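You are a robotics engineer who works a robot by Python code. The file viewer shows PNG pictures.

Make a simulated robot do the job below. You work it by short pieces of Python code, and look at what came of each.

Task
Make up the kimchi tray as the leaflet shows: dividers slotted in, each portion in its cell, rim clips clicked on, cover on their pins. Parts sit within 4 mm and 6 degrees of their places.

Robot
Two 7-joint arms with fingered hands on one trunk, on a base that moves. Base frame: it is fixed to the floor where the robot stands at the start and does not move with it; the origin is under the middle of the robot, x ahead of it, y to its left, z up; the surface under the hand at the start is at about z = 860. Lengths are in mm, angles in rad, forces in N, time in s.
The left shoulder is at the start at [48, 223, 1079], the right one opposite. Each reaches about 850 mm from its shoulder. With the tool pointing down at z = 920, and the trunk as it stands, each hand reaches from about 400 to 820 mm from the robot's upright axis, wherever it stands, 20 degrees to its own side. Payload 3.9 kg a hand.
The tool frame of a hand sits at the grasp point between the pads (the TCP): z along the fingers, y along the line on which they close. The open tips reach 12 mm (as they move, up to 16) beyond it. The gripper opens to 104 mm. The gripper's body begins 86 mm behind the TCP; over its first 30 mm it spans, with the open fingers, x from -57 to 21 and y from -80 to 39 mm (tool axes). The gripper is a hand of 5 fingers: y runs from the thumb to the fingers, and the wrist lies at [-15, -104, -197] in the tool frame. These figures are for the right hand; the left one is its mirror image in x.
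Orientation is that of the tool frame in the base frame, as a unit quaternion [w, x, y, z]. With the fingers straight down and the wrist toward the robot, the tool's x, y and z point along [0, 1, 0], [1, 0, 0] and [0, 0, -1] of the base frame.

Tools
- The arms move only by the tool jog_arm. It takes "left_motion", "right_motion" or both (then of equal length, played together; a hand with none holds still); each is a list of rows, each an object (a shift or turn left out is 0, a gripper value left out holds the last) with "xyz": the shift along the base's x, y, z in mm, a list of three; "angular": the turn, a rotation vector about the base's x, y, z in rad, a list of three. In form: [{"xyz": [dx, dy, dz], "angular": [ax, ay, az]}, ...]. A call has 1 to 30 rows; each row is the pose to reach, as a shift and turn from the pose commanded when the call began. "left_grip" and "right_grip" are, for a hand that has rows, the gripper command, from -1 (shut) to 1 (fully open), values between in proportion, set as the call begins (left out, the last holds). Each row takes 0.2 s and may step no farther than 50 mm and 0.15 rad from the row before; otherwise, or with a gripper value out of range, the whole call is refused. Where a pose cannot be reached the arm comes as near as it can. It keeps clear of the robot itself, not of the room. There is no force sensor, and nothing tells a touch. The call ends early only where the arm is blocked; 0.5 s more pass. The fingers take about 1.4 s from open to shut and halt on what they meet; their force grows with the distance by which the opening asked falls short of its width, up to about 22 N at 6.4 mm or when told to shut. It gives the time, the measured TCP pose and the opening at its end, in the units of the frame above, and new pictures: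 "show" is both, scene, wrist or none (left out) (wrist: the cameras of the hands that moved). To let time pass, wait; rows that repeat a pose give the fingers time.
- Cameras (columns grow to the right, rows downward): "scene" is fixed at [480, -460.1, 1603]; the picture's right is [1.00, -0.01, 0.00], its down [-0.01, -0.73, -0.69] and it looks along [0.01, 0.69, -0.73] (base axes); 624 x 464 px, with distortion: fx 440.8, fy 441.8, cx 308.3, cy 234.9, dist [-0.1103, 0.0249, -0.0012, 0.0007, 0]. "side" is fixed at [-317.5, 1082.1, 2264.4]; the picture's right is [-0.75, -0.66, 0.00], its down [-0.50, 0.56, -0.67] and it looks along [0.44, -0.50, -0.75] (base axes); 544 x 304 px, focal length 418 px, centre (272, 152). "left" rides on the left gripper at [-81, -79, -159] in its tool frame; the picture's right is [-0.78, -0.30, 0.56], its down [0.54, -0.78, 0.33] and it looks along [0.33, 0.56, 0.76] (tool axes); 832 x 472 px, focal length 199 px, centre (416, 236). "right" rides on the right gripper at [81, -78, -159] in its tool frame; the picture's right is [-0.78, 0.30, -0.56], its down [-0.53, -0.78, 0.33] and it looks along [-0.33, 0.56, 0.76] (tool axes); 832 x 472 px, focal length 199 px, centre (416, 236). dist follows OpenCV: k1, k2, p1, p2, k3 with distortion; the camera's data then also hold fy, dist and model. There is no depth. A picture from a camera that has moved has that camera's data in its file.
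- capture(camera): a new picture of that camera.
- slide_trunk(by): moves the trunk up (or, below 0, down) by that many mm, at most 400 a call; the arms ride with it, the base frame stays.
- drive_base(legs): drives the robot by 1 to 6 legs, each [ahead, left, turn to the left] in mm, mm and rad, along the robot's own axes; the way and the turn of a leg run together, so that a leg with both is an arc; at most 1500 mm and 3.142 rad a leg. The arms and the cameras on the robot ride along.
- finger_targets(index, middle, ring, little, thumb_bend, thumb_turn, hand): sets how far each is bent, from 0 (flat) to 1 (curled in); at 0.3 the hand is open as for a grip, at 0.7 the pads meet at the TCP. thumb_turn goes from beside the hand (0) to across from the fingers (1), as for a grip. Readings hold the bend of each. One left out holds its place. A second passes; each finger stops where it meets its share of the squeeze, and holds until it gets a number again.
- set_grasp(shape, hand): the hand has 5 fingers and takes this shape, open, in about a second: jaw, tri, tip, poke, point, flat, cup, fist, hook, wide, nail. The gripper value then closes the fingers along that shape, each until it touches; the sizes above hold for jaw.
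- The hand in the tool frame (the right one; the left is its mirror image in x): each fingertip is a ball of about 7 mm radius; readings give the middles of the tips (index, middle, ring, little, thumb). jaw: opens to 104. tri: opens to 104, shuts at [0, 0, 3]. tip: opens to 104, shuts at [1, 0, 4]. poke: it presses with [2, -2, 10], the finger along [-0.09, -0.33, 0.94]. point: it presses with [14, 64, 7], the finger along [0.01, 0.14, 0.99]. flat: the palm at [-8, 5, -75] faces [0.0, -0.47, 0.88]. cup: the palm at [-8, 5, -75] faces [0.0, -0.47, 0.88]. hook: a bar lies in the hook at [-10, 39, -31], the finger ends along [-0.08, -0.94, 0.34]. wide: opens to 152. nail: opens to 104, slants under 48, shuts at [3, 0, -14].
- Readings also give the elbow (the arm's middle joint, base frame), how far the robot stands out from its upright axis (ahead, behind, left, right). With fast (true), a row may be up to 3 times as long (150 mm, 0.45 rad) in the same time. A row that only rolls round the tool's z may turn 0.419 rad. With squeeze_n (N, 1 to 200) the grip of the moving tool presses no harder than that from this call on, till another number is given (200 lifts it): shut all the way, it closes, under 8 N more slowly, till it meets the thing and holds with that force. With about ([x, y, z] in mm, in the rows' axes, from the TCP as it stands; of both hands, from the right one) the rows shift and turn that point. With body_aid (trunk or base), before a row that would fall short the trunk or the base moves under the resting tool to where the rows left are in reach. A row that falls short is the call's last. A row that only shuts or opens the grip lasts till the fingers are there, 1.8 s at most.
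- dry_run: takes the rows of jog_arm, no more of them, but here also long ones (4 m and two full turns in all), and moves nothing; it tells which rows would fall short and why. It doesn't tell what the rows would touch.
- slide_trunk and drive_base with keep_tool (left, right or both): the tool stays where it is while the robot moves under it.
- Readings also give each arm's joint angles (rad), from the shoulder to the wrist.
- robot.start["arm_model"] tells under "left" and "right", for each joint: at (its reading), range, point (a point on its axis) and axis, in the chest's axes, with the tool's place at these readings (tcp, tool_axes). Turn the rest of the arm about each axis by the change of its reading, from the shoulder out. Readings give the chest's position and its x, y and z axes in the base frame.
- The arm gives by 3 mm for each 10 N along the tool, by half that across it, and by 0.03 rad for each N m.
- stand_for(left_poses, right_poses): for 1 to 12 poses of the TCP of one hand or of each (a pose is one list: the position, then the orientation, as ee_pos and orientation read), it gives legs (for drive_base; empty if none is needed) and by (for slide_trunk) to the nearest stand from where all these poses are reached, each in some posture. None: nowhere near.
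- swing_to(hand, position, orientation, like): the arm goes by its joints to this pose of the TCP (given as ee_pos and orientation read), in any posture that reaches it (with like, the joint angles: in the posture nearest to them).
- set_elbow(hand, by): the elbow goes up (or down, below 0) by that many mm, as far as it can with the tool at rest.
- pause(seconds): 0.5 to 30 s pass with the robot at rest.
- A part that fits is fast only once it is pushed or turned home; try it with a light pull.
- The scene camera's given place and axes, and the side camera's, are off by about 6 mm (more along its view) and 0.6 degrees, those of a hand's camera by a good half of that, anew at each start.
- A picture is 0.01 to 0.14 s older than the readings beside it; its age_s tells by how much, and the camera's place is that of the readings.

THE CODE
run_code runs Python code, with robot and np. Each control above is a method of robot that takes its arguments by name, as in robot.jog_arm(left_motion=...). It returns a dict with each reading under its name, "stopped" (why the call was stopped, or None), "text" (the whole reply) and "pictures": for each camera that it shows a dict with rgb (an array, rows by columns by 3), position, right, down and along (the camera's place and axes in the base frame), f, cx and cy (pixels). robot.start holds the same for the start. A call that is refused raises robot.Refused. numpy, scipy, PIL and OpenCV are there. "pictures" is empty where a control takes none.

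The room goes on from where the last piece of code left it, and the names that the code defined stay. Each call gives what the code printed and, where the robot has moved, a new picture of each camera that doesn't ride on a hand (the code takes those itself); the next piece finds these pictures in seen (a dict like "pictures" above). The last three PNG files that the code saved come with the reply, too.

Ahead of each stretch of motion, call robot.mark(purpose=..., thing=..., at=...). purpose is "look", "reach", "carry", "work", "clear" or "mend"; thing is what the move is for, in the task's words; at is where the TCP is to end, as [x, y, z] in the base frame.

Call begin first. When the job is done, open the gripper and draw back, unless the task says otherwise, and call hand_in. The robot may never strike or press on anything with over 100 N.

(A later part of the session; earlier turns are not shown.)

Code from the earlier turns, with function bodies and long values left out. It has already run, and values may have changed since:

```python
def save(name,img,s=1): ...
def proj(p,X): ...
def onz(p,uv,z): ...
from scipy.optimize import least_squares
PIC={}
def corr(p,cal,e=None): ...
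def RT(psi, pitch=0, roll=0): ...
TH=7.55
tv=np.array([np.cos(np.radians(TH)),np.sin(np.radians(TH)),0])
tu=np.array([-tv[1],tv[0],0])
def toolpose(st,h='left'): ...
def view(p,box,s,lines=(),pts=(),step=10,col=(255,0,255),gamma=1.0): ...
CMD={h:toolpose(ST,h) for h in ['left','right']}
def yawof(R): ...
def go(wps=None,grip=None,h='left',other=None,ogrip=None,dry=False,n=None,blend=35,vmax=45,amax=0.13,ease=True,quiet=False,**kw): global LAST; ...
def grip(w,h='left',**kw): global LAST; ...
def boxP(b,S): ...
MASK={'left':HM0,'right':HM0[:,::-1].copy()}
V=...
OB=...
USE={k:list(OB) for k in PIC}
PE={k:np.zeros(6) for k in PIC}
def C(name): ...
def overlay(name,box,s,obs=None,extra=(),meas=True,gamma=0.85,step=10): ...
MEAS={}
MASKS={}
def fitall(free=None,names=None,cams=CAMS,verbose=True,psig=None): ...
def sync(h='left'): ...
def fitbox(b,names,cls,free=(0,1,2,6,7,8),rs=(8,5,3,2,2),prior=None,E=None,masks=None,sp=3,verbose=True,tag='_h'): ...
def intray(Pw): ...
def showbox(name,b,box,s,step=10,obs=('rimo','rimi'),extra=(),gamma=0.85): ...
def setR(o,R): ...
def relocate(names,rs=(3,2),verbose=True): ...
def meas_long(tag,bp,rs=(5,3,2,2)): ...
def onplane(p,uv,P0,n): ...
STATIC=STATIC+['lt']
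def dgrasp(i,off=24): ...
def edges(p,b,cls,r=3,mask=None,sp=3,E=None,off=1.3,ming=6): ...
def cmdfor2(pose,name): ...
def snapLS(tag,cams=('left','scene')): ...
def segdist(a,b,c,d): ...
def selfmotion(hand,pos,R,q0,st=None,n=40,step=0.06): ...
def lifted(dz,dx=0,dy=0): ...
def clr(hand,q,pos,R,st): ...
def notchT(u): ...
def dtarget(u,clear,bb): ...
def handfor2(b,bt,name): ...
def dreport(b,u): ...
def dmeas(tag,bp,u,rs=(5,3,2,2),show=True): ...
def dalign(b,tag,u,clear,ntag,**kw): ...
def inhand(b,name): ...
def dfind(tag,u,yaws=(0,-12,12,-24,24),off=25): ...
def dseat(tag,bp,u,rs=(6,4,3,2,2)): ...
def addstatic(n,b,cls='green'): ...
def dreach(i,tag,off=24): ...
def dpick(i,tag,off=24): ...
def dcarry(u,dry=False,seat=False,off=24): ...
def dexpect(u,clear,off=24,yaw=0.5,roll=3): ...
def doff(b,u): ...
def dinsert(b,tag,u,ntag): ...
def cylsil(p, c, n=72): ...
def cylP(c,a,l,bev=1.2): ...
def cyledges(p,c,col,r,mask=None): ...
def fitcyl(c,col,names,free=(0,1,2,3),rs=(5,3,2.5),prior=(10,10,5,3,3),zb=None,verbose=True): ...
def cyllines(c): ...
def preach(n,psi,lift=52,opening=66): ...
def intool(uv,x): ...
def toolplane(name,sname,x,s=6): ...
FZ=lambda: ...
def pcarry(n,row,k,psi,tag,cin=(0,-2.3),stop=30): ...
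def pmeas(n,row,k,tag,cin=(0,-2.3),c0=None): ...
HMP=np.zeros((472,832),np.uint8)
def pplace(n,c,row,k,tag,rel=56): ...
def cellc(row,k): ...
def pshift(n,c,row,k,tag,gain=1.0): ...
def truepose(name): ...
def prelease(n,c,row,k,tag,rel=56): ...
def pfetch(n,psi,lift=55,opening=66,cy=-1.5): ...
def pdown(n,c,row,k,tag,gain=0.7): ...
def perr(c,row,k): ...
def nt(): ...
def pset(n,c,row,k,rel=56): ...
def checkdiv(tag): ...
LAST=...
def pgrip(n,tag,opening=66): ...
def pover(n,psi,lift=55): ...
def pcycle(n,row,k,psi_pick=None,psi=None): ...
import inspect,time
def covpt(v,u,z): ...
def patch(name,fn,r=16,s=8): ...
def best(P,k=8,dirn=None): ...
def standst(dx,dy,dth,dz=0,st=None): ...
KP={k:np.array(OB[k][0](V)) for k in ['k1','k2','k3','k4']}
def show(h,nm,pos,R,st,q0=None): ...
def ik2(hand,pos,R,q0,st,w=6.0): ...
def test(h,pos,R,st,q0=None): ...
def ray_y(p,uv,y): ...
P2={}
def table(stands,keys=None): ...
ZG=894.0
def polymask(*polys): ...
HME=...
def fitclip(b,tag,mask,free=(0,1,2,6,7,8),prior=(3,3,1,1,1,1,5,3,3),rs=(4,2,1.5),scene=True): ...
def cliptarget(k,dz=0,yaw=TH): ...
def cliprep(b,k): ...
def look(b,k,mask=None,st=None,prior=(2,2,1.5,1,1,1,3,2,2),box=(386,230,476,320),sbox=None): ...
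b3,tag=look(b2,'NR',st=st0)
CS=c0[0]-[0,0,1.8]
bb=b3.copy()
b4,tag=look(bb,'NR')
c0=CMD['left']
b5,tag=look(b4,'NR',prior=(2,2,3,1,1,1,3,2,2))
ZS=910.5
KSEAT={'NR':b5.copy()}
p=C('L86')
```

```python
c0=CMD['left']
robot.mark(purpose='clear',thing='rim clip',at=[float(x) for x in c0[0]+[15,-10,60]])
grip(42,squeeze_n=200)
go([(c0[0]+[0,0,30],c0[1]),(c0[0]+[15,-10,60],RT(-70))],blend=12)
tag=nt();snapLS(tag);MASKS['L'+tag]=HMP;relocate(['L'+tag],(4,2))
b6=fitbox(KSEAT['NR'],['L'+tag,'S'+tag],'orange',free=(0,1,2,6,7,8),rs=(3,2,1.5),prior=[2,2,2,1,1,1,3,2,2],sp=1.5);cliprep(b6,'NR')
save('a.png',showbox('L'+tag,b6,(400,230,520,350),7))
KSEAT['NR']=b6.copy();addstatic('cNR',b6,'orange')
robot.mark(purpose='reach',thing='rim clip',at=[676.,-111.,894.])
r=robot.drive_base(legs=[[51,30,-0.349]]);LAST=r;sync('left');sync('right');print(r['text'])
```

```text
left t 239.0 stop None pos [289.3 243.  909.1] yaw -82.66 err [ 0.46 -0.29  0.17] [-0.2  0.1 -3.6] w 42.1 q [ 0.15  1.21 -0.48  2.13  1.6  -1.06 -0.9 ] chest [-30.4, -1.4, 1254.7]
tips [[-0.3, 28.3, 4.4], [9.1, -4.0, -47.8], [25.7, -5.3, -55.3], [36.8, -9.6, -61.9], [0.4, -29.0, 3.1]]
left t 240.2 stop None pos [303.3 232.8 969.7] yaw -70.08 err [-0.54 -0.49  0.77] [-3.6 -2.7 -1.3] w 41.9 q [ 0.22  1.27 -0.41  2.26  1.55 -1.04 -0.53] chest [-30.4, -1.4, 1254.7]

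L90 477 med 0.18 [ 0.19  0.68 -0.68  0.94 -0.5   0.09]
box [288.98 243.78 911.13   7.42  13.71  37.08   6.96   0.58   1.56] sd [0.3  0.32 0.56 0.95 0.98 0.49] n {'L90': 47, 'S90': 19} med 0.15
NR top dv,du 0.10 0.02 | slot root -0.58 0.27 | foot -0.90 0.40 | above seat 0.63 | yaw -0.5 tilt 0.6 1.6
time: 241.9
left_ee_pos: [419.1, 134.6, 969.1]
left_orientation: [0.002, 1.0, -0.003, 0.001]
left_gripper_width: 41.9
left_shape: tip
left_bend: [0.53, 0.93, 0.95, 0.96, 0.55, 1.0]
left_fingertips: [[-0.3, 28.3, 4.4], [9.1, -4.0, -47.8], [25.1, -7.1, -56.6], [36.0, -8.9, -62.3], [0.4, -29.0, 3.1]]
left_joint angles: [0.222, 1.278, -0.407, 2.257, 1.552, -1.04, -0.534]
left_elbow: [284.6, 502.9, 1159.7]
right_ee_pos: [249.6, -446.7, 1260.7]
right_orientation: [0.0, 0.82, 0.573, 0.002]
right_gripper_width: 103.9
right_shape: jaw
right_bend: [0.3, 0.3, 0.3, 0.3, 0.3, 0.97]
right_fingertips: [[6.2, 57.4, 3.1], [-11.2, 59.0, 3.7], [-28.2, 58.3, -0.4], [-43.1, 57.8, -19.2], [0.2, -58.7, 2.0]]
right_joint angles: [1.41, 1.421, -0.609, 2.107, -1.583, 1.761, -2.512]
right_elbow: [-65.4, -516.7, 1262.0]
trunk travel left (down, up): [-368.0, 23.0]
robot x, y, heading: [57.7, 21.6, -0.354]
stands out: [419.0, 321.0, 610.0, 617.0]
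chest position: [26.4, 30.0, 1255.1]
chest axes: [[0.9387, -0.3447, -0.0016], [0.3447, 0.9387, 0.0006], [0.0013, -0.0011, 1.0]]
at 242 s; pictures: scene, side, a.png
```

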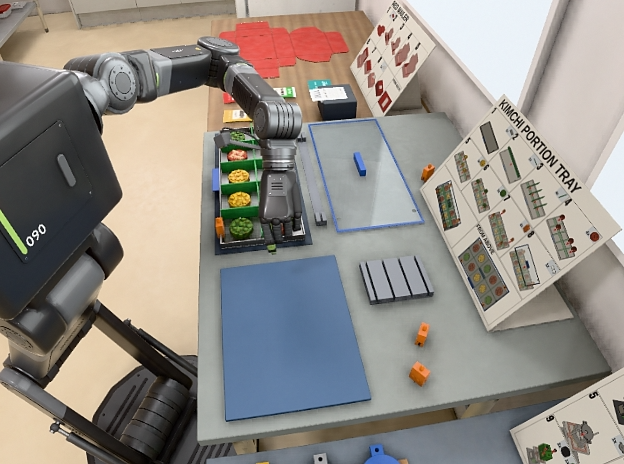

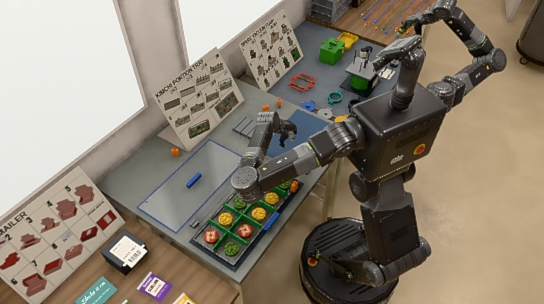

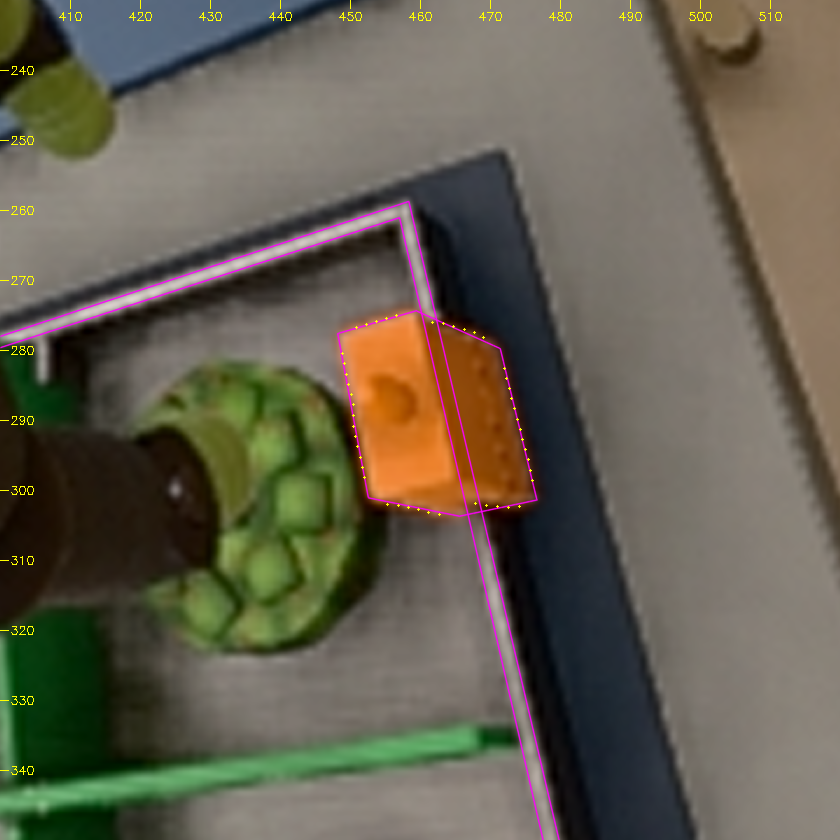

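```python
tag=nt();snapLS(tag);MASKS['L'+tag]=HMP;relocate(['L'+tag],(8,5,3,2));print(tag)
print(truepose('L'+tag)[0],yawof(truepose('L'+tag)[1]),toolpose(LAST)[0],yawof(toolpose(LAST)[1]))
save('a.png',overlay('L'+tag,(300,100,832,472),2))
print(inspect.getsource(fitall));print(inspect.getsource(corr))
```

```text
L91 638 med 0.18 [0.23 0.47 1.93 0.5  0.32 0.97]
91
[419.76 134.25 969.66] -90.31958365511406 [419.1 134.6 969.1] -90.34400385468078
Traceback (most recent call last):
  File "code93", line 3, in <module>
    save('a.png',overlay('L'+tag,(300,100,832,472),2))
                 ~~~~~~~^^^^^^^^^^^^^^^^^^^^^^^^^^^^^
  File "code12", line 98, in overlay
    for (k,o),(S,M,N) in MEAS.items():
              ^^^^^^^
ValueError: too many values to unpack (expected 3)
at 242 s; pictures: none, as the robot has not moved
```

```python
def approach(k,psi,via,grip_=54,dz=14,dry=True):
    b=KP[k]
    wps=via+[(np.array([b[0],b[1],ZG+dz]),RT(psi))]
    if dry:
        r=go(wps,dry=True,blend=25)
        if 'every row is in reach' not in r['text']: return None,None
    robot.mark(purpose='reach',thing='rim clip',at=[float(b[0]),float(b[1]),ZG])
    go(wps,blend=25,grip=grip_)
    tag=nt();snapLS(tag);MASKS['L'+tag]=HMP;print(tag)
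    relocate(['L'+tag],(4,2))
    bb=fitbox(b,['L'+tag,'S'+tag],'orange',free=(0,1,6),rs=(4,2,2),sp=1.5,prior=[3,3,1,1,1,1,3,1,1])
    inhand(bb,'L'+tag);print(truepose('L'+tag)[0],yawof(truepose('L'+tag)[1]))
    save('a.png',showbox('L'+tag,bb,(366,210,486,330),7))
    save('b.png',PIC['L'+tag][1]['rgb'])
    return bb,tag
b=KP['k3'];psi=b[6]-90
bb,tag=approach('k3',psi,[(np.array([b[0]-10,b[1]+10,950]),RT(psi))])
```

```text
10 rows: every row is in reach
left fingertips at the last pose, as now bent (base frame): [[696.0, -131.0, 904.0], [681.0, -101.0, 956.0], [691.0, -88.0, 964.0], [697.0, -79.0, 970.0], [657.0, -89.0, 905.0]]
left t 245.0 stop None pos [ 679.9 -108.3  907.1] yaw -47.18 err [ 3.98  2.54 -0.9 ] [1.9 0.7 0.8] w 52.0 q [ 0.92  0.26 -0.77  1.11  0.71 -1.08  0.05] chest [27.8, 28.8, 1254.2]
92

L92 167 med 0.19 [-0.44  1.12  0.31  0.59  0.18  0.61]
box [ 675.65 -111.41  900.27    7.42   13.71   37.08   44.6     0.      0.  ] sd [0.15 0.11 0.9 ] n {'L92': 58, 'S92': 28} med 0.16
in hand: top centre [-4.3  0.6  6.5] yaw 91.8 up [ 0. -0. -1.] tips [[0.3, 34.2, 3.6], [9.0, -3.3, -46.5], [0.0, -34.9, 3.3]]
[ 678.36 -108.04  906.74] -47.216792066536115
at 245 s; pictures: scene, side, a.png, b.png
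```

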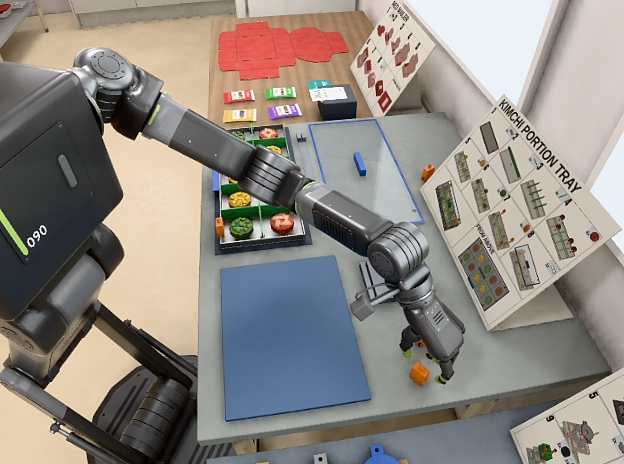

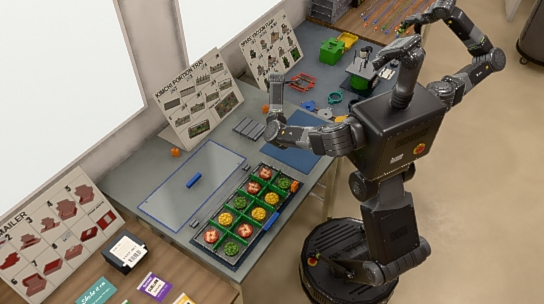

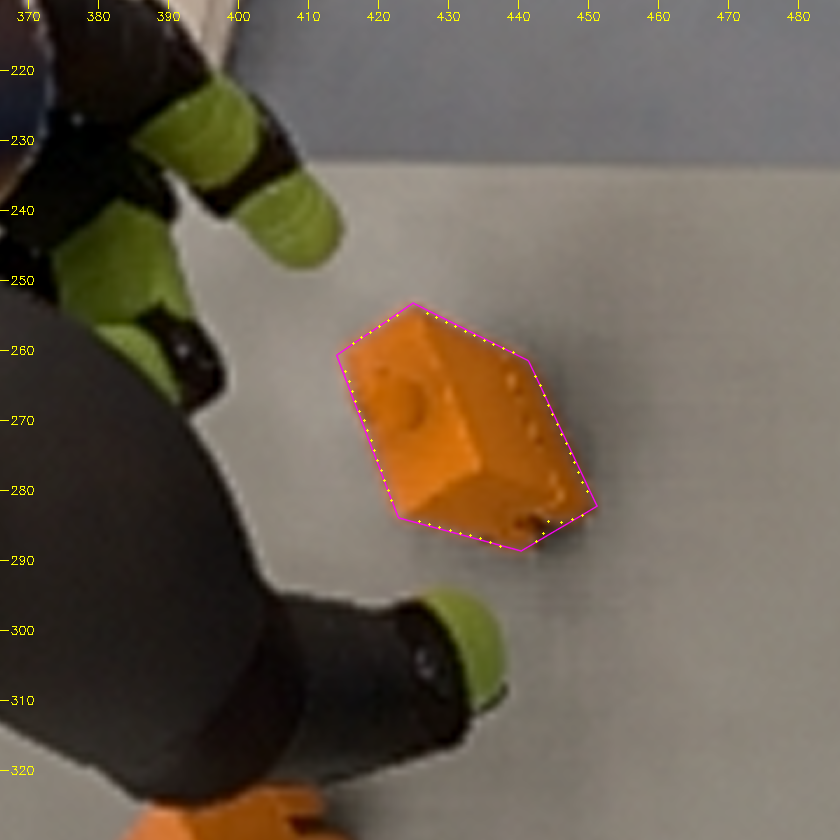

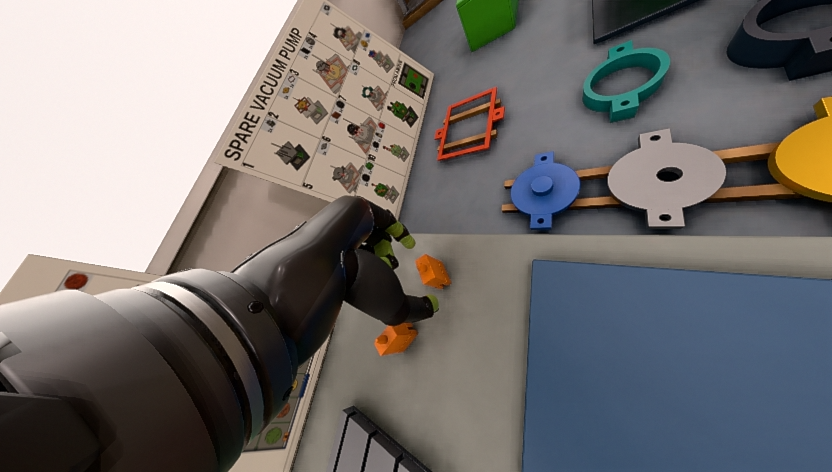

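```python
def seize(k,bb,tag,psi,mask=None,yoff=0.8):
    R=RT(psi);tgt=np.array([bb[0],bb[1],ZG])+R@np.array([0.2,yoff,0])
    go([cmdfor2((tgt,R),'L'+tag)],vmax=12)
    t1=nt();snapLS(t1);MASKS['L'+t1]=HMP;relocate(['L'+t1],(4,2))
    b_=fitbox(bb,['L'+t1,'S'+t1],'orange',free=(0,1,6),rs=(3,2),sp=1.5,prior=[2,2,1,1,1,1,1,1,1],verbose=False);inhand(b_,'L'+t1)
    tp,tR=truepose('L'+t1);c=tR.T@(b_[:3]-tp)
    if abs(c[0])>1.8 or abs(c[1])>4:
        print('off centre, not shut');return b_,t1
    grip(0,squeeze_n=200)
    STATIC.remove(k)
    t2=nt();snapLS(t2);print(t2);relocate(['L'+t2],(4,2))
    b1=fitclip(b_,t2,HME if mask is None else mask,prior=(3,3,.3,1,1,1,3,2,2))
    inhand(b1,'L'+t2)
    save('a.png',showbox('L'+t2,b1,(386,230,476,320),9))
    return b1,t2
b1,tag=seize('k3',bb,tag,44.0-90)
```

```text
left t 245.8 stop None pos [ 675.7 -113.5  893.3] yaw -45.95 err [ 1.79  1.14 -1.96] [ 2.6 -0.5  1.1] w 52.0 q [ 0.9   0.24 -0.77  1.1   0.67 -1.06  0.08] chest [27.8, 28.6, 1254.2]

L93 174 med 0.18 [-1.13  0.51 -0.29  0.17  0.7   0.51]
in hand: top centre [ 1.2 -0.4 -6.2] yaw 90.8 up [ 0.  0. -1.] tips [[0.3, 34.2, 3.6], [9.0, -3.3, -46.5], [0.0, -34.9, 3.3]]
left t 247.7 stop None pos [ 675.7 -114.   894.6] yaw -45.95 err [ 1.79  0.64 -0.66] [-1.1 -2.   1.1] w 23.4 q [ 0.9   0.24 -0.77  1.1   0.67 -1.06  0.08] chest [27.8, 28.6, 1254.2]
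tips [[-0.2, 17.0, 3.5], [9.3, -4.3, -52.0], [24.8, -7.4, -60.1], [35.7, -7.6, -66.6], [0.5, -18.3, 3.1]]
94

L94 152 med 0.18 [ 0.18  0.23  0.43  0.13 -0.16  0.47]
box [ 677.06 -112.83  900.44    7.42   13.71   37.08   43.71    0.57    0.24] sd [0.35 0.25 0.36 0.97 0.83 0.46] n {'L94': 40, 'S94': 26} med 0.12
in hand: top centre [ 0.7  0.8 -6.4] yaw 89.7 up [ 0.01  0.01 -1.  ] tips [[-0.2, 17.0, 3.5], [9.3, -4.3, -52.0], [0.5, -18.3, 3.1]]
at 248 s; pictures: scene, side, a.png
```

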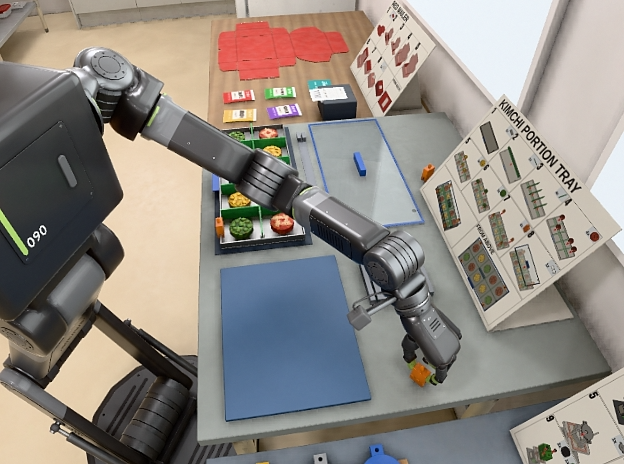

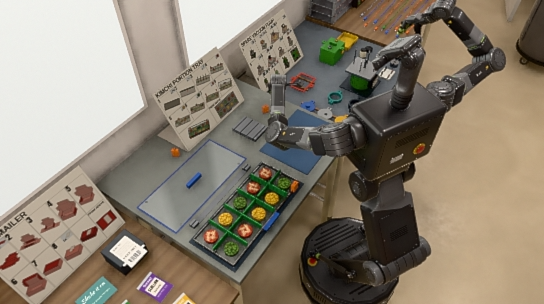

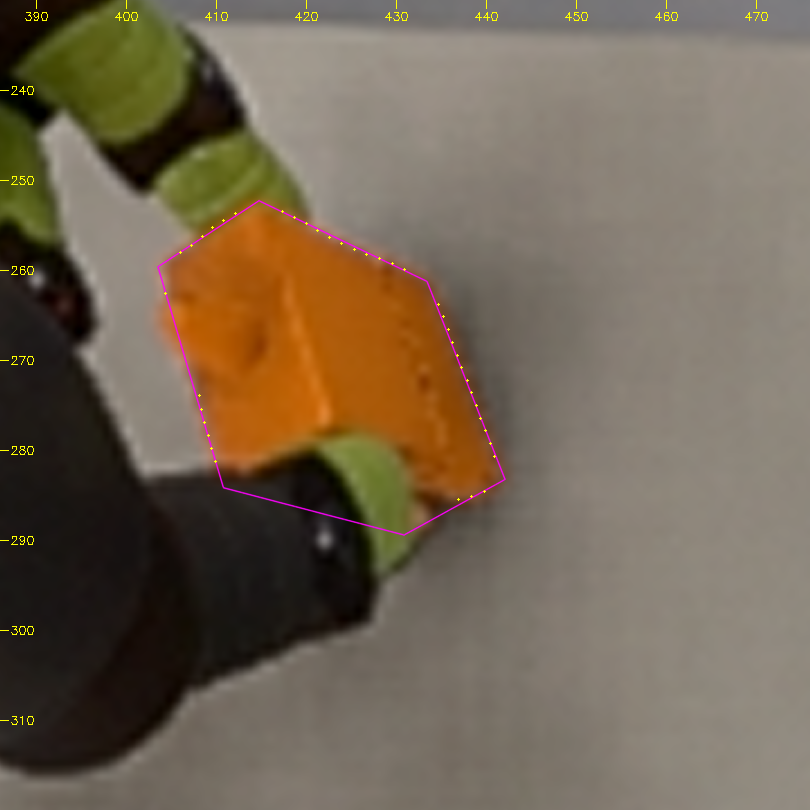

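```python
def carry(b1,tag,k,yaw,via=None,mask=None,up=55,hover=16):
    bt=cliptarget(k,hover,yaw)
    bq=b1.copy();bq[7:9]=0
    cp=handfor2(bq,bt,'L'+tag);c0=CMD['left']
    # take the arm's present error out again, it differs at the far place
    e=truepose('L'+tag)[0]-c0[0];cp=(cp[0]+0.7*e,cp[1])
    d=c0[0]-cp[0];d[2]=0;d/=np.linalg.norm(d)
    wps=[(c0[0]+[0,0,up],c0[1])]+(via or [])+[(cp[0]+12*d+[0,0,32],cp[1]),cp]
    r=go(wps,dry=True,blend=25)
    if 'every row is in reach' not in r['text']: return None,None
    st0=LAST
    robot.mark(purpose='carry',thing='rim clip',at=[float(x) for x in cp[0]-[0,0,hover]])
    go(wps,blend=25)
    return look(b1,k,mask=mask,st=st0,prior=(2,2,1,1,1,1,3,2,2),box=(376,220,486,330))
HME2=polymask([(395,281),(412,281),(418,277),(428,275),(435,281),(437,296),(428,310),(395,310)],[(398,261),(409,260),(411,271),(400,273)])
b2,tag=carry(b1,tag,'FR',TH,mask=HME2)
```

```text
13 rows: every row is in reach
left fingertips at the last pose, as now bent (base frame): [[476.0, 250.0, 917.0], [483.0, 274.0, 973.0], [498.0, 279.0, 981.0], [509.0, 281.0, 987.0], [472.0, 286.0, 918.0]]
left t 251.4 stop None pos [474.4 268.8 920.6] yaw -81.98 err [1.43 0.62 0.15] [4.1 2.1 4.7] w 22.9 q [ 0.    1.7  -0.56  1.95  2.22 -0.62 -1.24] chest [27.2, 32.3, 1252.4]
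95

L95 959 med 0.22 [ 0.87 -0.36 -0.08 -0.36 -0.23 -0.71]
box [473.07 268.14 927.2    7.42  13.71  37.08   9.5    1.53   2.11] sd [0.8  0.8  1.22 1.13 1.26 0.64] n {'L95': 40, 'S95': 7} med 0.13
in hand: top centre [-1.1  0.7 -6.2] yaw 91.5 up [ 0.03  0.03 -1.  ] tips [[-2.3, 17.6, 4.2], [9.5, -3.4, -58.7], [-3.1, -18.0, 3.2]]
FR top dv,du -1.30 0.22 | slot root -2.25 0.86 | foot -2.70 1.16 | above seat 16.70 | yaw 2.0 tilt 1.5 2.1
at 251 s; pictures: scene, side, a.png, b.png
```

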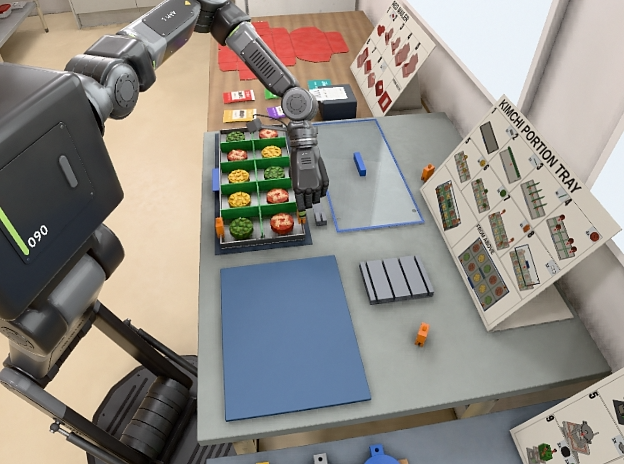

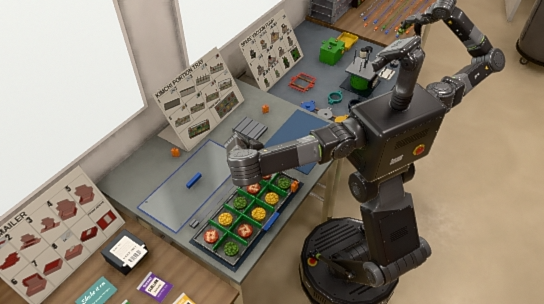

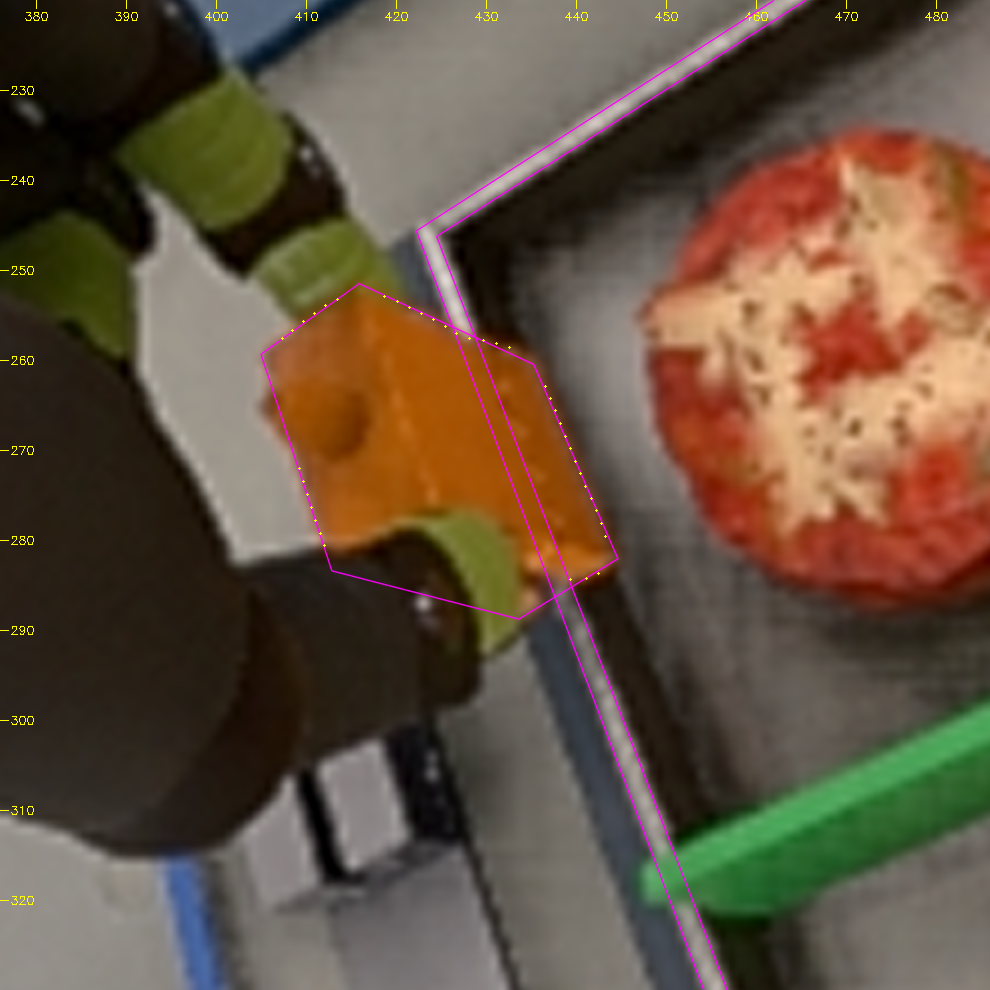

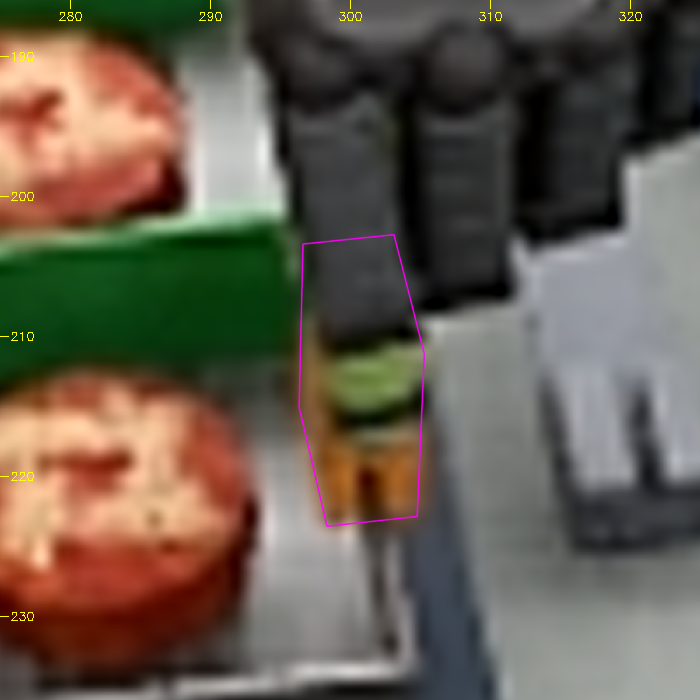

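```python
def lower(b2,tag,k,yaw,mask=None,bias=(0.5,0.8),to=2.0,sv=0):
    bq=b2.copy();bq[7]-=bias[0];bq[8]-=bias[1]
    bt=cliptarget(k,14,yaw);bt[:3]+=sv*tv
    cp=handfor2(bq,bt,'L'+tag);st0=LAST
    robot.mark(purpose='carry',thing='rim clip',at=[float(x) for x in cp[0]-[0,0,14-to]])
    go([cp,(cp[0]-[0,0,14-to-1.0],cp[1])],vmax=5,amax=0.03,blend=1)
    return look(b2,k,mask=mask,st=st0)
b3,tag=lower(b2,tag,'FR',TH,HME2)
```

```text
left t 253.1 stop None pos [474.4 268.8 905.8] yaw -83.93 err [-0.08  0.8  -0.96] [-1.8  1.9  6.2] w 22.9 q [ 0.    1.66 -0.58  1.92  2.23 -0.62 -1.33] chest [27.2, 32.3, 1252.4]
96

L96 922 med 0.25 [ 0.13  0.    0.37 -1.09 -0.37 -1.29]
box [473.28 267.81 912.83   7.42  13.71  37.08   8.5   -1.25  -0.41] sd [0.48 0.59 0.68 1.1  1.55 0.56] n {'L96': 41, 'S96': 8} med 0.15
in hand: top centre [-1.3  0.3 -6.7] yaw 92.5 up [ 0.01 -0.   -1.  ] tips [[-2.3, 17.6, 4.2], [9.5, -3.4, -58.7], [-2.0, -17.9, 2.5]]
FR top dv,du -1.14 -0.13 | slot root -0.95 -0.67 | foot -0.86 -0.93 | above seat 2.33 | yaw 1.0 tilt -1.2 -0.4
at 253 s; pictures: scene, side, a.png, b.png
```

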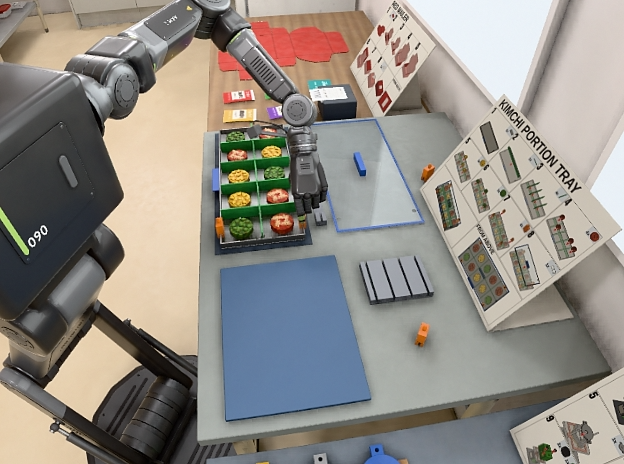

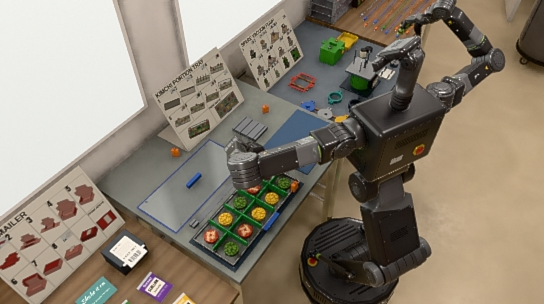

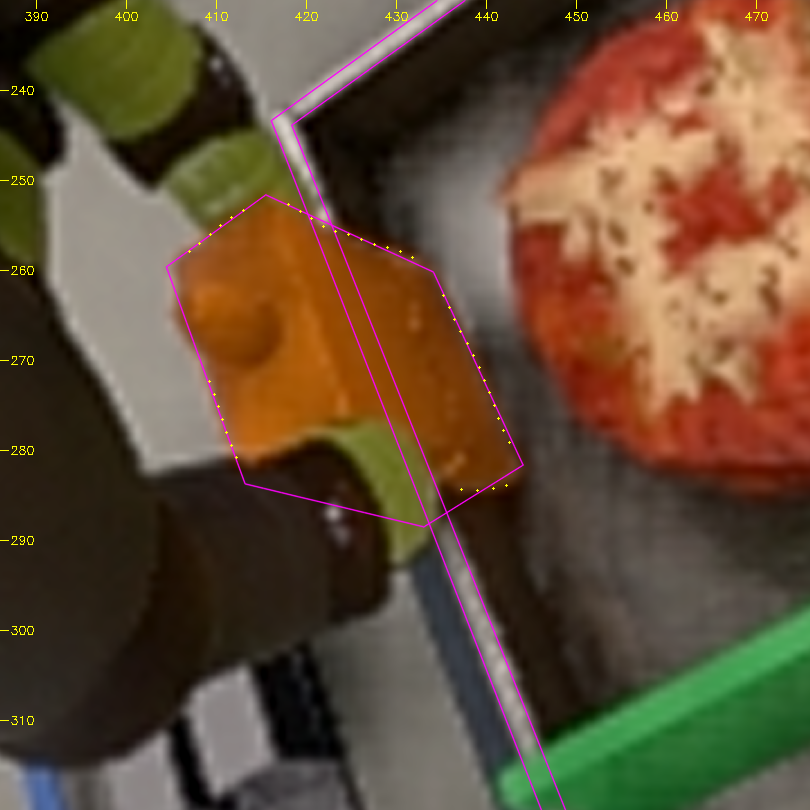

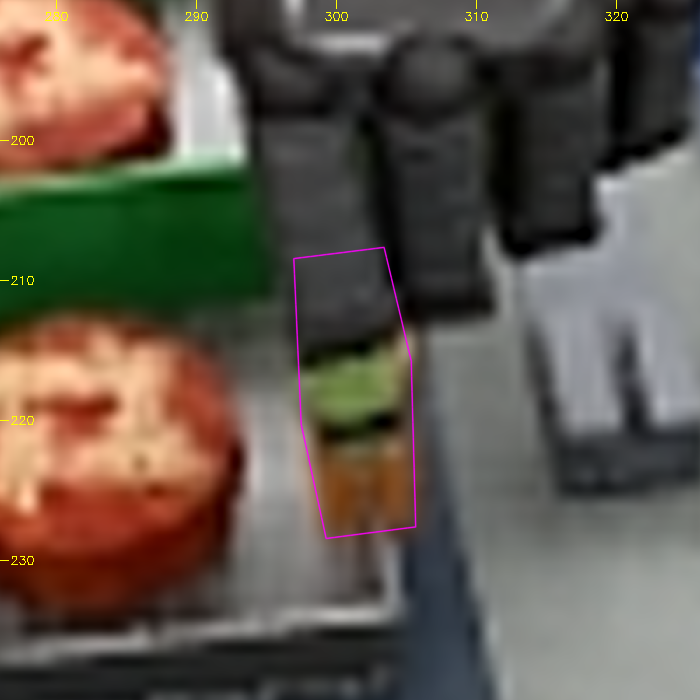

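```python
def presspull(b3,k,mask=None,d=np.zeros(3),over=6.7):
    c0=CMD['left'];gap=max(0.5,b3[2]-ZS)
    robot.mark(purpose='work',thing='rim clip',at=[float(x) for x in c0[0]+d-[0,0,gap]])
    go([(c0[0]+d-[0,0,gap],c0[1]),(c0[0]+d-[0,0,gap+over],c0[1])],vmax=3,blend=0.5)
    bb=b3.copy();bb[2]=ZS;bb[:3]+=d
    b4,tag=look(bb,k,mask=mask);print('true z - cmd',truepose('L'+tag)[0][2]-CMD['left'][0][2])
    return b4,tag
def pull(b4,k,mask=None):
    c0=CMD['left']
    robot.mark(purpose='work',thing='rim clip',at=[float(x) for x in c0[0]+[0,0,12]])
    go([(c0[0]+[0,0,6.5],c0[1])],vmax=7)
    go([(c0[0]+[0,0,12],c0[1])],vmax=3,grip=0,squeeze_n=3)
    b5,tag=look(b4,k,mask=mask,prior=(2,2,3,1,1,1,3,2,2));print('true z - cmd',truepose('L'+tag)[0][2]-CMD['left'][0][2])
    return b5,tag
b4,tag=presspull(b3,'FR',HME2,d=0.8*tv+0.2*tu)
if abs(b4[2]-ZS)<1.5 and max(abs(b4[7]),abs(b4[8]))<3.5:
    b5,tag=pull(b4,'FR',HME2)
```

```text
left t 254.2 stop None pos [475.7 268.  904. ] yaw -83.93 err [ 0.45 -0.31  6.27] [-1.8  1.9  6.2] w 23.4 q [ 0.    1.64 -0.57  1.91  2.21 -0.63 -1.32] chest [25.1, 30.9, 1251.1]
97

L97 920 med 0.26 [ 0.06  1.17  0.49  1.06  0.17 -1.13]
box [473.72 268.03 911.13   7.42  13.71  37.08   8.29  -0.76  -0.09] sd [0.47 0.53 0.66 1.   1.08 0.54] n {'L97': 39, 'S97': 7} med 0.11
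in hand: top centre [-1.5  0.2 -7.5] yaw 92.3 up [ 0.02  0.01 -1.  ] tips [[-2.3, 17.6, 4.2], [9.5, -3.4, -58.7], [-2.3, -18.1, 2.7]]
FR top dv,du -0.67 0.03 | slot root -0.63 -0.30 | foot -0.61 -0.46 | above seat 0.63 | yaw 0.8 tilt -0.8 -0.1
true z - cmd 5.962658896052176
left t 255.0 stop None pos [474.8 268.9 904.5] yaw -83.93 err [-0.45  0.59  0.27] [-1.9  3.9  6.1] w 23.3 q [ 0.    1.65 -0.58  1.92  2.22 -0.62 -1.32] chest [27.9, 30.2, 1251.1]
left t 255.9 stop None pos [476.  268.  909.7] yaw -83.93 err [ 0.75 -0.31 -0.03] [-1.8  1.9  6.2] w 23.5 q [ 0.01  1.66 -0.58  1.92  2.23 -0.63 -1.32] chest [28.0, 30.1, 1251.2]
98

L98 891 med 0.44 [ 0.4  -0.35  0.19  0.41 -0.61 -1.27]
box [475.95 267.88 916.18   7.42  13.71  37.08   9.52  -0.61   2.34] sd [0.71 0.71 0.98 1.16 1.13 0.64] n {'L98': 42, 'S98': 7} med 0.19
in hand: top centre [ 0.1 -0.2 -6.6] yaw 93.5 up [ 0.06  0.01 -1.  ] tips [[-0.3, 18.2, 4.4], [8.9, -1.1, -59.2], [-2.1, -18.9, 4.0]]
FR top dv,du 1.52 -0.41 | slot root 0.51 -0.71 | foot 0.03 -0.86 | above seat 5.68 | yaw 2.0 tilt -0.6 2.3
true z - cmd -0.15833917743566417
at 256 s; pictures: scene, side, a.png, b.png
```

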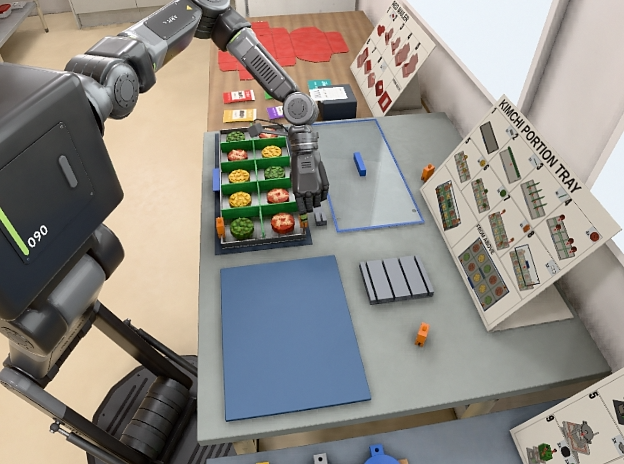

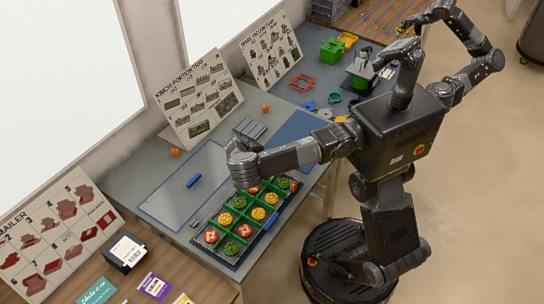

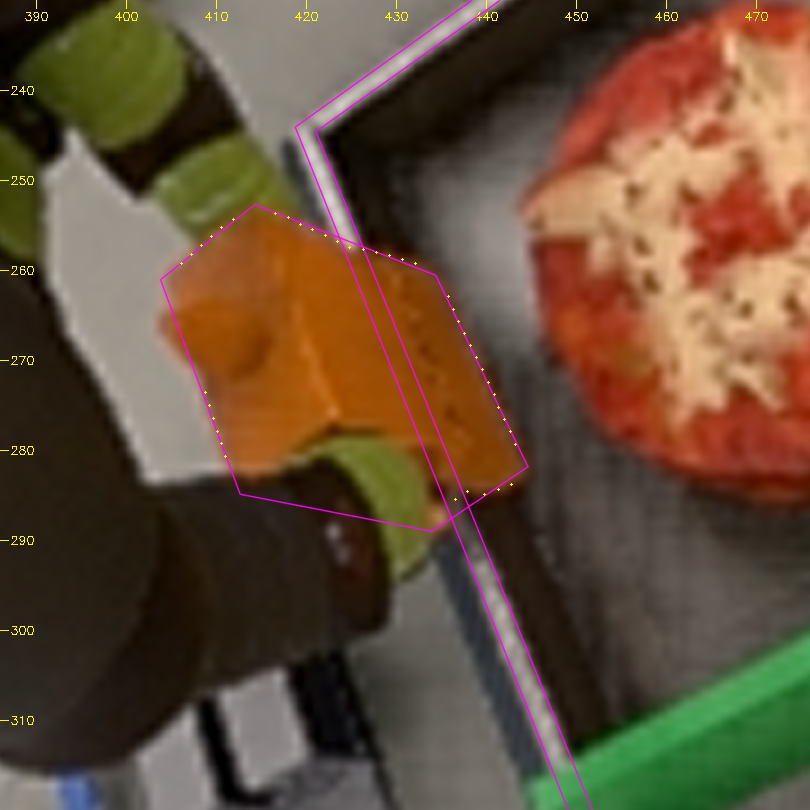

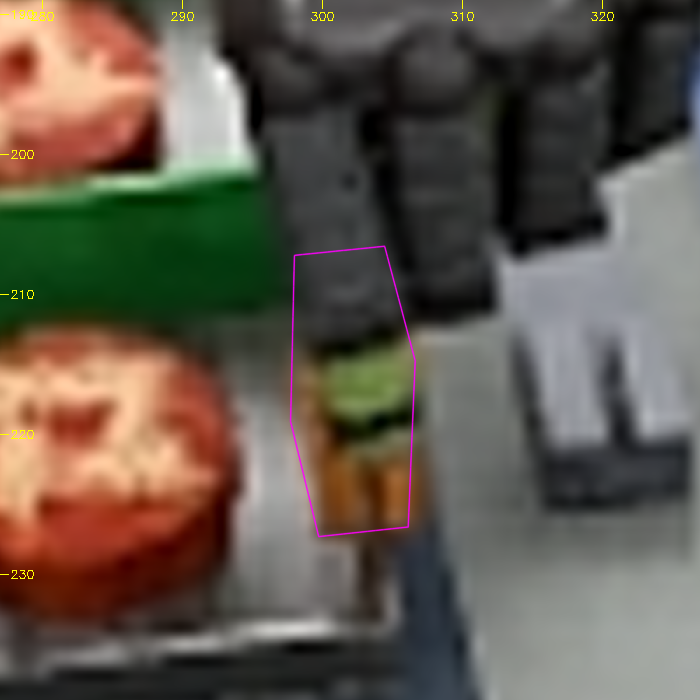

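```python
def trayfit(tag,verbose=True):
    out={}
    for o in ['rimo','rimi','mat','board']:
        b=np.array(OB[o][0](V),float)
        res=[]
        for n in ['L'+tag,'S'+tag]:
            S,M,N=edges(C(n),b,OB[o][1],2.5,MASKS.get(n,MASK.get(PIC[n][0])))
            res.append((n,S,M,N))
        def f(x):
            bb=b.copy();bb[[0,1,6]]+=x
            return np.concatenate([((proj(C(n),boxP(bb,S))-M)*N).sum(1)/0.5 for n,S,M,N in res if len(S)]+[x/5])
        s=least_squares(f,np.zeros(3),loss='cauchy');out[o]=s.x
        if verbose: print(tag,o,'dv %.2f du %.2f dyaw %.3f'%(s.x[:2]@tv[:2],s.x[:2]@tu[:2],s.x[2]),[len(r[1]) for r in res],'med %.2f'%(np.median(np.abs(s.fun))*.5))
    return out
for t in ['91','95','97','98']: trayfit(t)
ims=[view(C('S'+t),(200,120,330,260),4,step=20) for t in ['95','97','98']]
save('a.png',np.hstack(ims))
d=np.abs(PIC['S98'][1]['rgb'].astype(int)-PIC['S95'][1]['rgb'].astype(int)).sum(2)
save('b.png',np.clip(d[100:280,180:340]*2,0,255).astype(np.uint8)[...,None].repeat(3,2),5)
```

```text
91 rimo dv 0.01 du -0.11 dyaw -0.030 [144, 45] med 0.13
91 rimi dv 0.26 du 0.36 dyaw -0.044 [140, 36] med 0.13
91 mat dv 0.15 du 0.17 dyaw -0.041 [128, 69] med 0.08
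91 board dv -0.01 du 0.06 dyaw 0.003 [149, 183] med 0.10
95 rimo dv -0.01 du -0.20 dyaw -0.052 [188, 63] med 0.12
95 rimi dv 0.14 du -0.01 dyaw 0.003 [191, 39] med 0.11
95 mat dv 0.11 du -0.12 dyaw -0.047 [97, 64] med 0.06
95 board dv 0.10 du -0.11 dyaw -0.027 [149, 183] med 0.14
97 rimo dv 0.01 du -0.28 dyaw -0.049 [182, 65] med 0.09
97 rimi dv 0.10 du -0.10 dyaw 0.017 [182, 43] med 0.12
97 mat dv 0.10 du -0.13 dyaw -0.048 [85, 63] med 0.10
97 board dv 0.13 du -0.19 dyaw -0.023 [150, 183] med 0.17
98 rimo dv -0.25 du -0.03 dyaw 0.271 [175, 57] med 0.11
98 rimi dv -0.10 du 0.13 dyaw 0.325 [186, 38] med 0.18
98 mat dv -1.01 du -0.12 dyaw -0.009 [86, 69] med 0.14
98 board dv -0.25 du -0.07 dyaw 0.075 [149, 183] med 0.18
at 256 s; pictures: a.png, b.png
```

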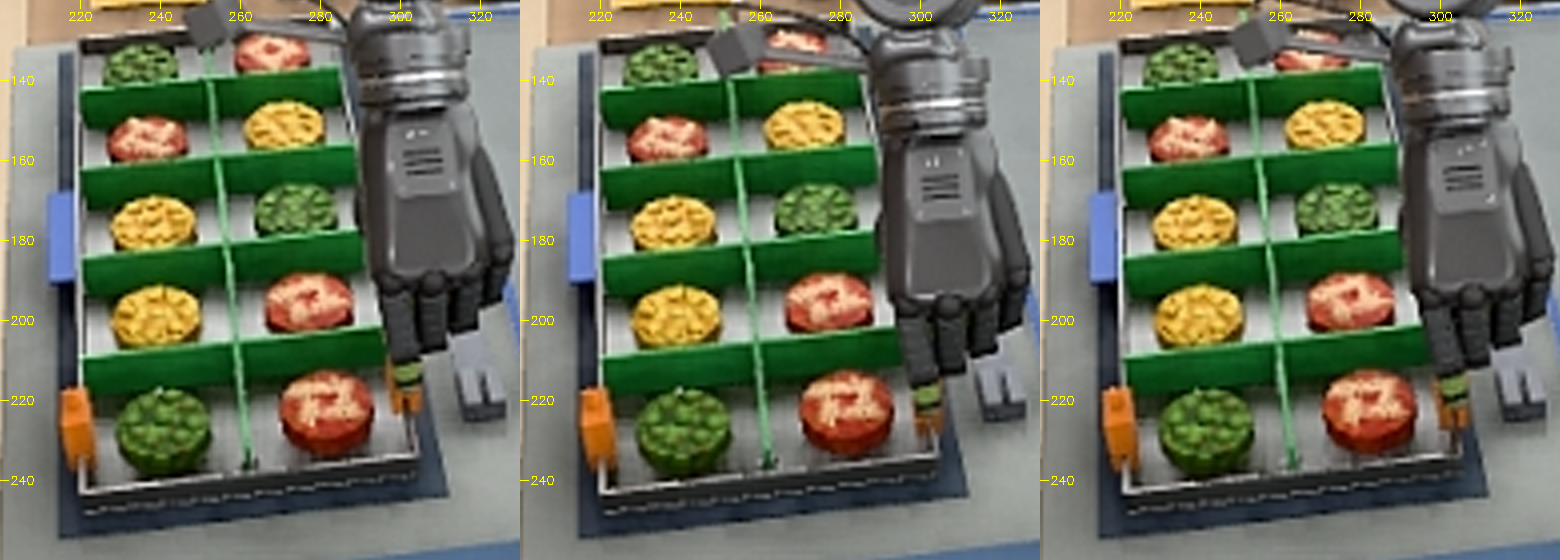

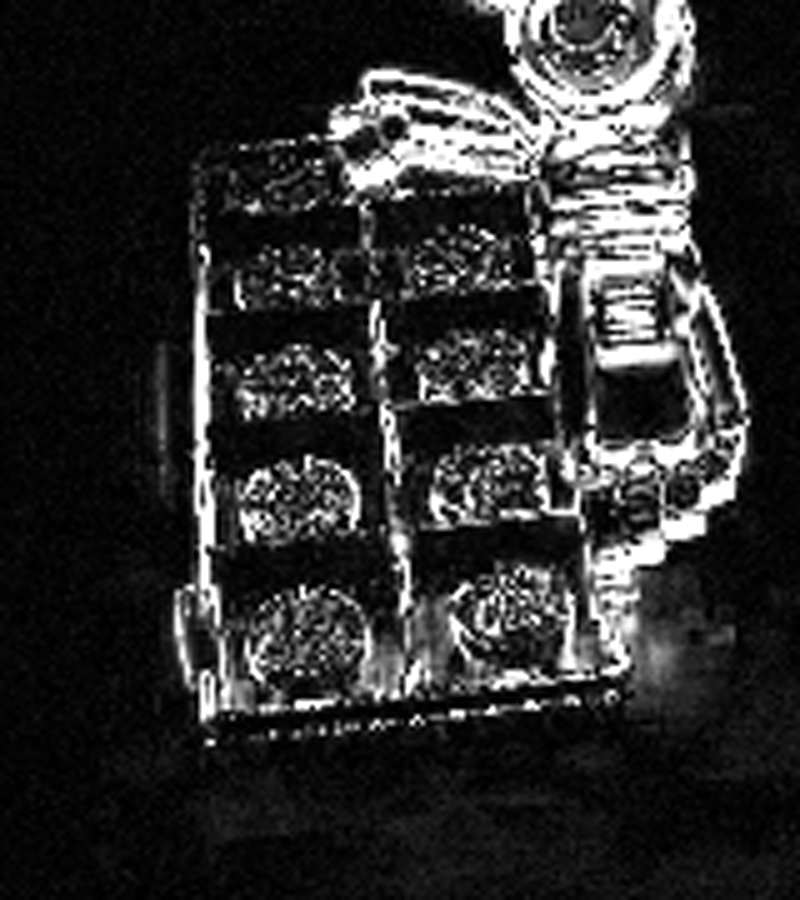

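```python
TRAYOBS=['rimo','rimi','lt','x1','x2','x3','x4','cNR','cFR','cFL','cNL']
def reloc_fixed(tag,rs=(4,2)):
    n='L'+tag;USE[n]=[o for o in STATIC if o not in TRAYOBS]
    for k in list(MEAS):
        if k[0]==n: del MEAS[k]
    PE[n]=np.zeros(6);relocate([n],rs)
def tray6(tag,free=(0,1,2,6,7,8),rs=(5,3,2),extra=()):
    x=np.zeros(9);free=list(free)
    for r_ in rs:
        res=[]
        for o in ['rimo','rimi']:
            b=np.array(OB[o][0](V),float)+x
            for n in ['L'+tag,'S'+tag]+list(extra):
                S,M,N=edges(C(n),b,OB[o][1],r_,MASKS.get(n,MASK.get(PIC[n][0])))
                if len(S): res.append((o,n,S,M,N))
        def f(y):
            xx=np.zeros(9);xx[free]=y
            return np.concatenate([((proj(C(n),boxP(np.array(OB[o][0](V))+xx,S))-M)*N).sum(1)/0.5 for o,n,S,M,N in res]+[y/5])
        s=least_squares(f,x[free],loss='cauchy');x[free]=s.x
    sd=np.sqrt(np.diag(np.linalg.inv(s.jac.T@s.jac)))
    print(tag,'tray dv %.2f du %.2f dz %.2f yaw %.3f tilt %.3f %.3f'%(x[:2]@tv[:2],x[:2]@tu[:2],x[2],x[6],x[7],x[8]),'sd',sd.round(2),'med %.2f'%(np.median(np.abs(s.fun))*.5))
    return x
for t in ['96','97','98']:
    reloc_fixed(t);x=tray6(t)
x=tray6('98',(0,1,6))
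bb=fitclip(b5,'98',HME2,prior=(2,2,3,1,1,1,3,2,2));cliprep(bb,'FR')
save('a.png',np.hstack([view(C('L'+t),(395,225,475,330),7,gamma=0.7) for t in ['97','98']]))
save('b.png',np.hstack([view(C('S'+t),(285,205,320,248),18,gamma=0.7,step=5) for t in ['97','98']]))
```

```text
L96 216 med 0.20 [ 0.1   0.42  0.59 -1.59 -0.68 -0.95]
96 tray dv 0.21 du 0.02 dz 0.34 yaw -0.043 tilt 0.085 0.039 sd [0.14 0.12 0.14 0.04 0.07 0.11] med 0.13

L97 222 med 0.16 [-0.1   1.46  0.49  0.44 -0.33 -0.69]
97 tray dv 0.07 du -0.11 dz -0.10 yaw -0.041 tilt -0.014 0.019 sd [0.14 0.11 0.13 0.04 0.06 0.1 ] med 0.13

L98 211 med 0.16 [ 1.19  0.73  0.46 -0.95 -1.6  -1.  ]
98 tray dv 0.97 du 0.32 dz 0.04 yaw 0.222 tilt 0.042 0.003 sd [0.14 0.11 0.14 0.04 0.06 0.11] med 0.13
98 tray dv 0.95 du 0.41 dz 0.00 yaw 0.240 tilt 0.000 0.000 sd [0.07 0.06 0.03] med 0.13
box [477.35 268.35 916.08   7.42  13.71  37.08   9.78  -0.27   2.67] sd [0.54 0.57 0.72 1.11 1.12 0.58] n {'L98': 42, 'S98': 7} med 0.14
FR top dv,du 2.97 -0.13 | slot root 1.81 -0.29 | foot 1.25 -0.37 | above seat 5.58 | yaw 2.3 tilt -0.3 2.7
at 256 s; pictures: a.png, b.png
```

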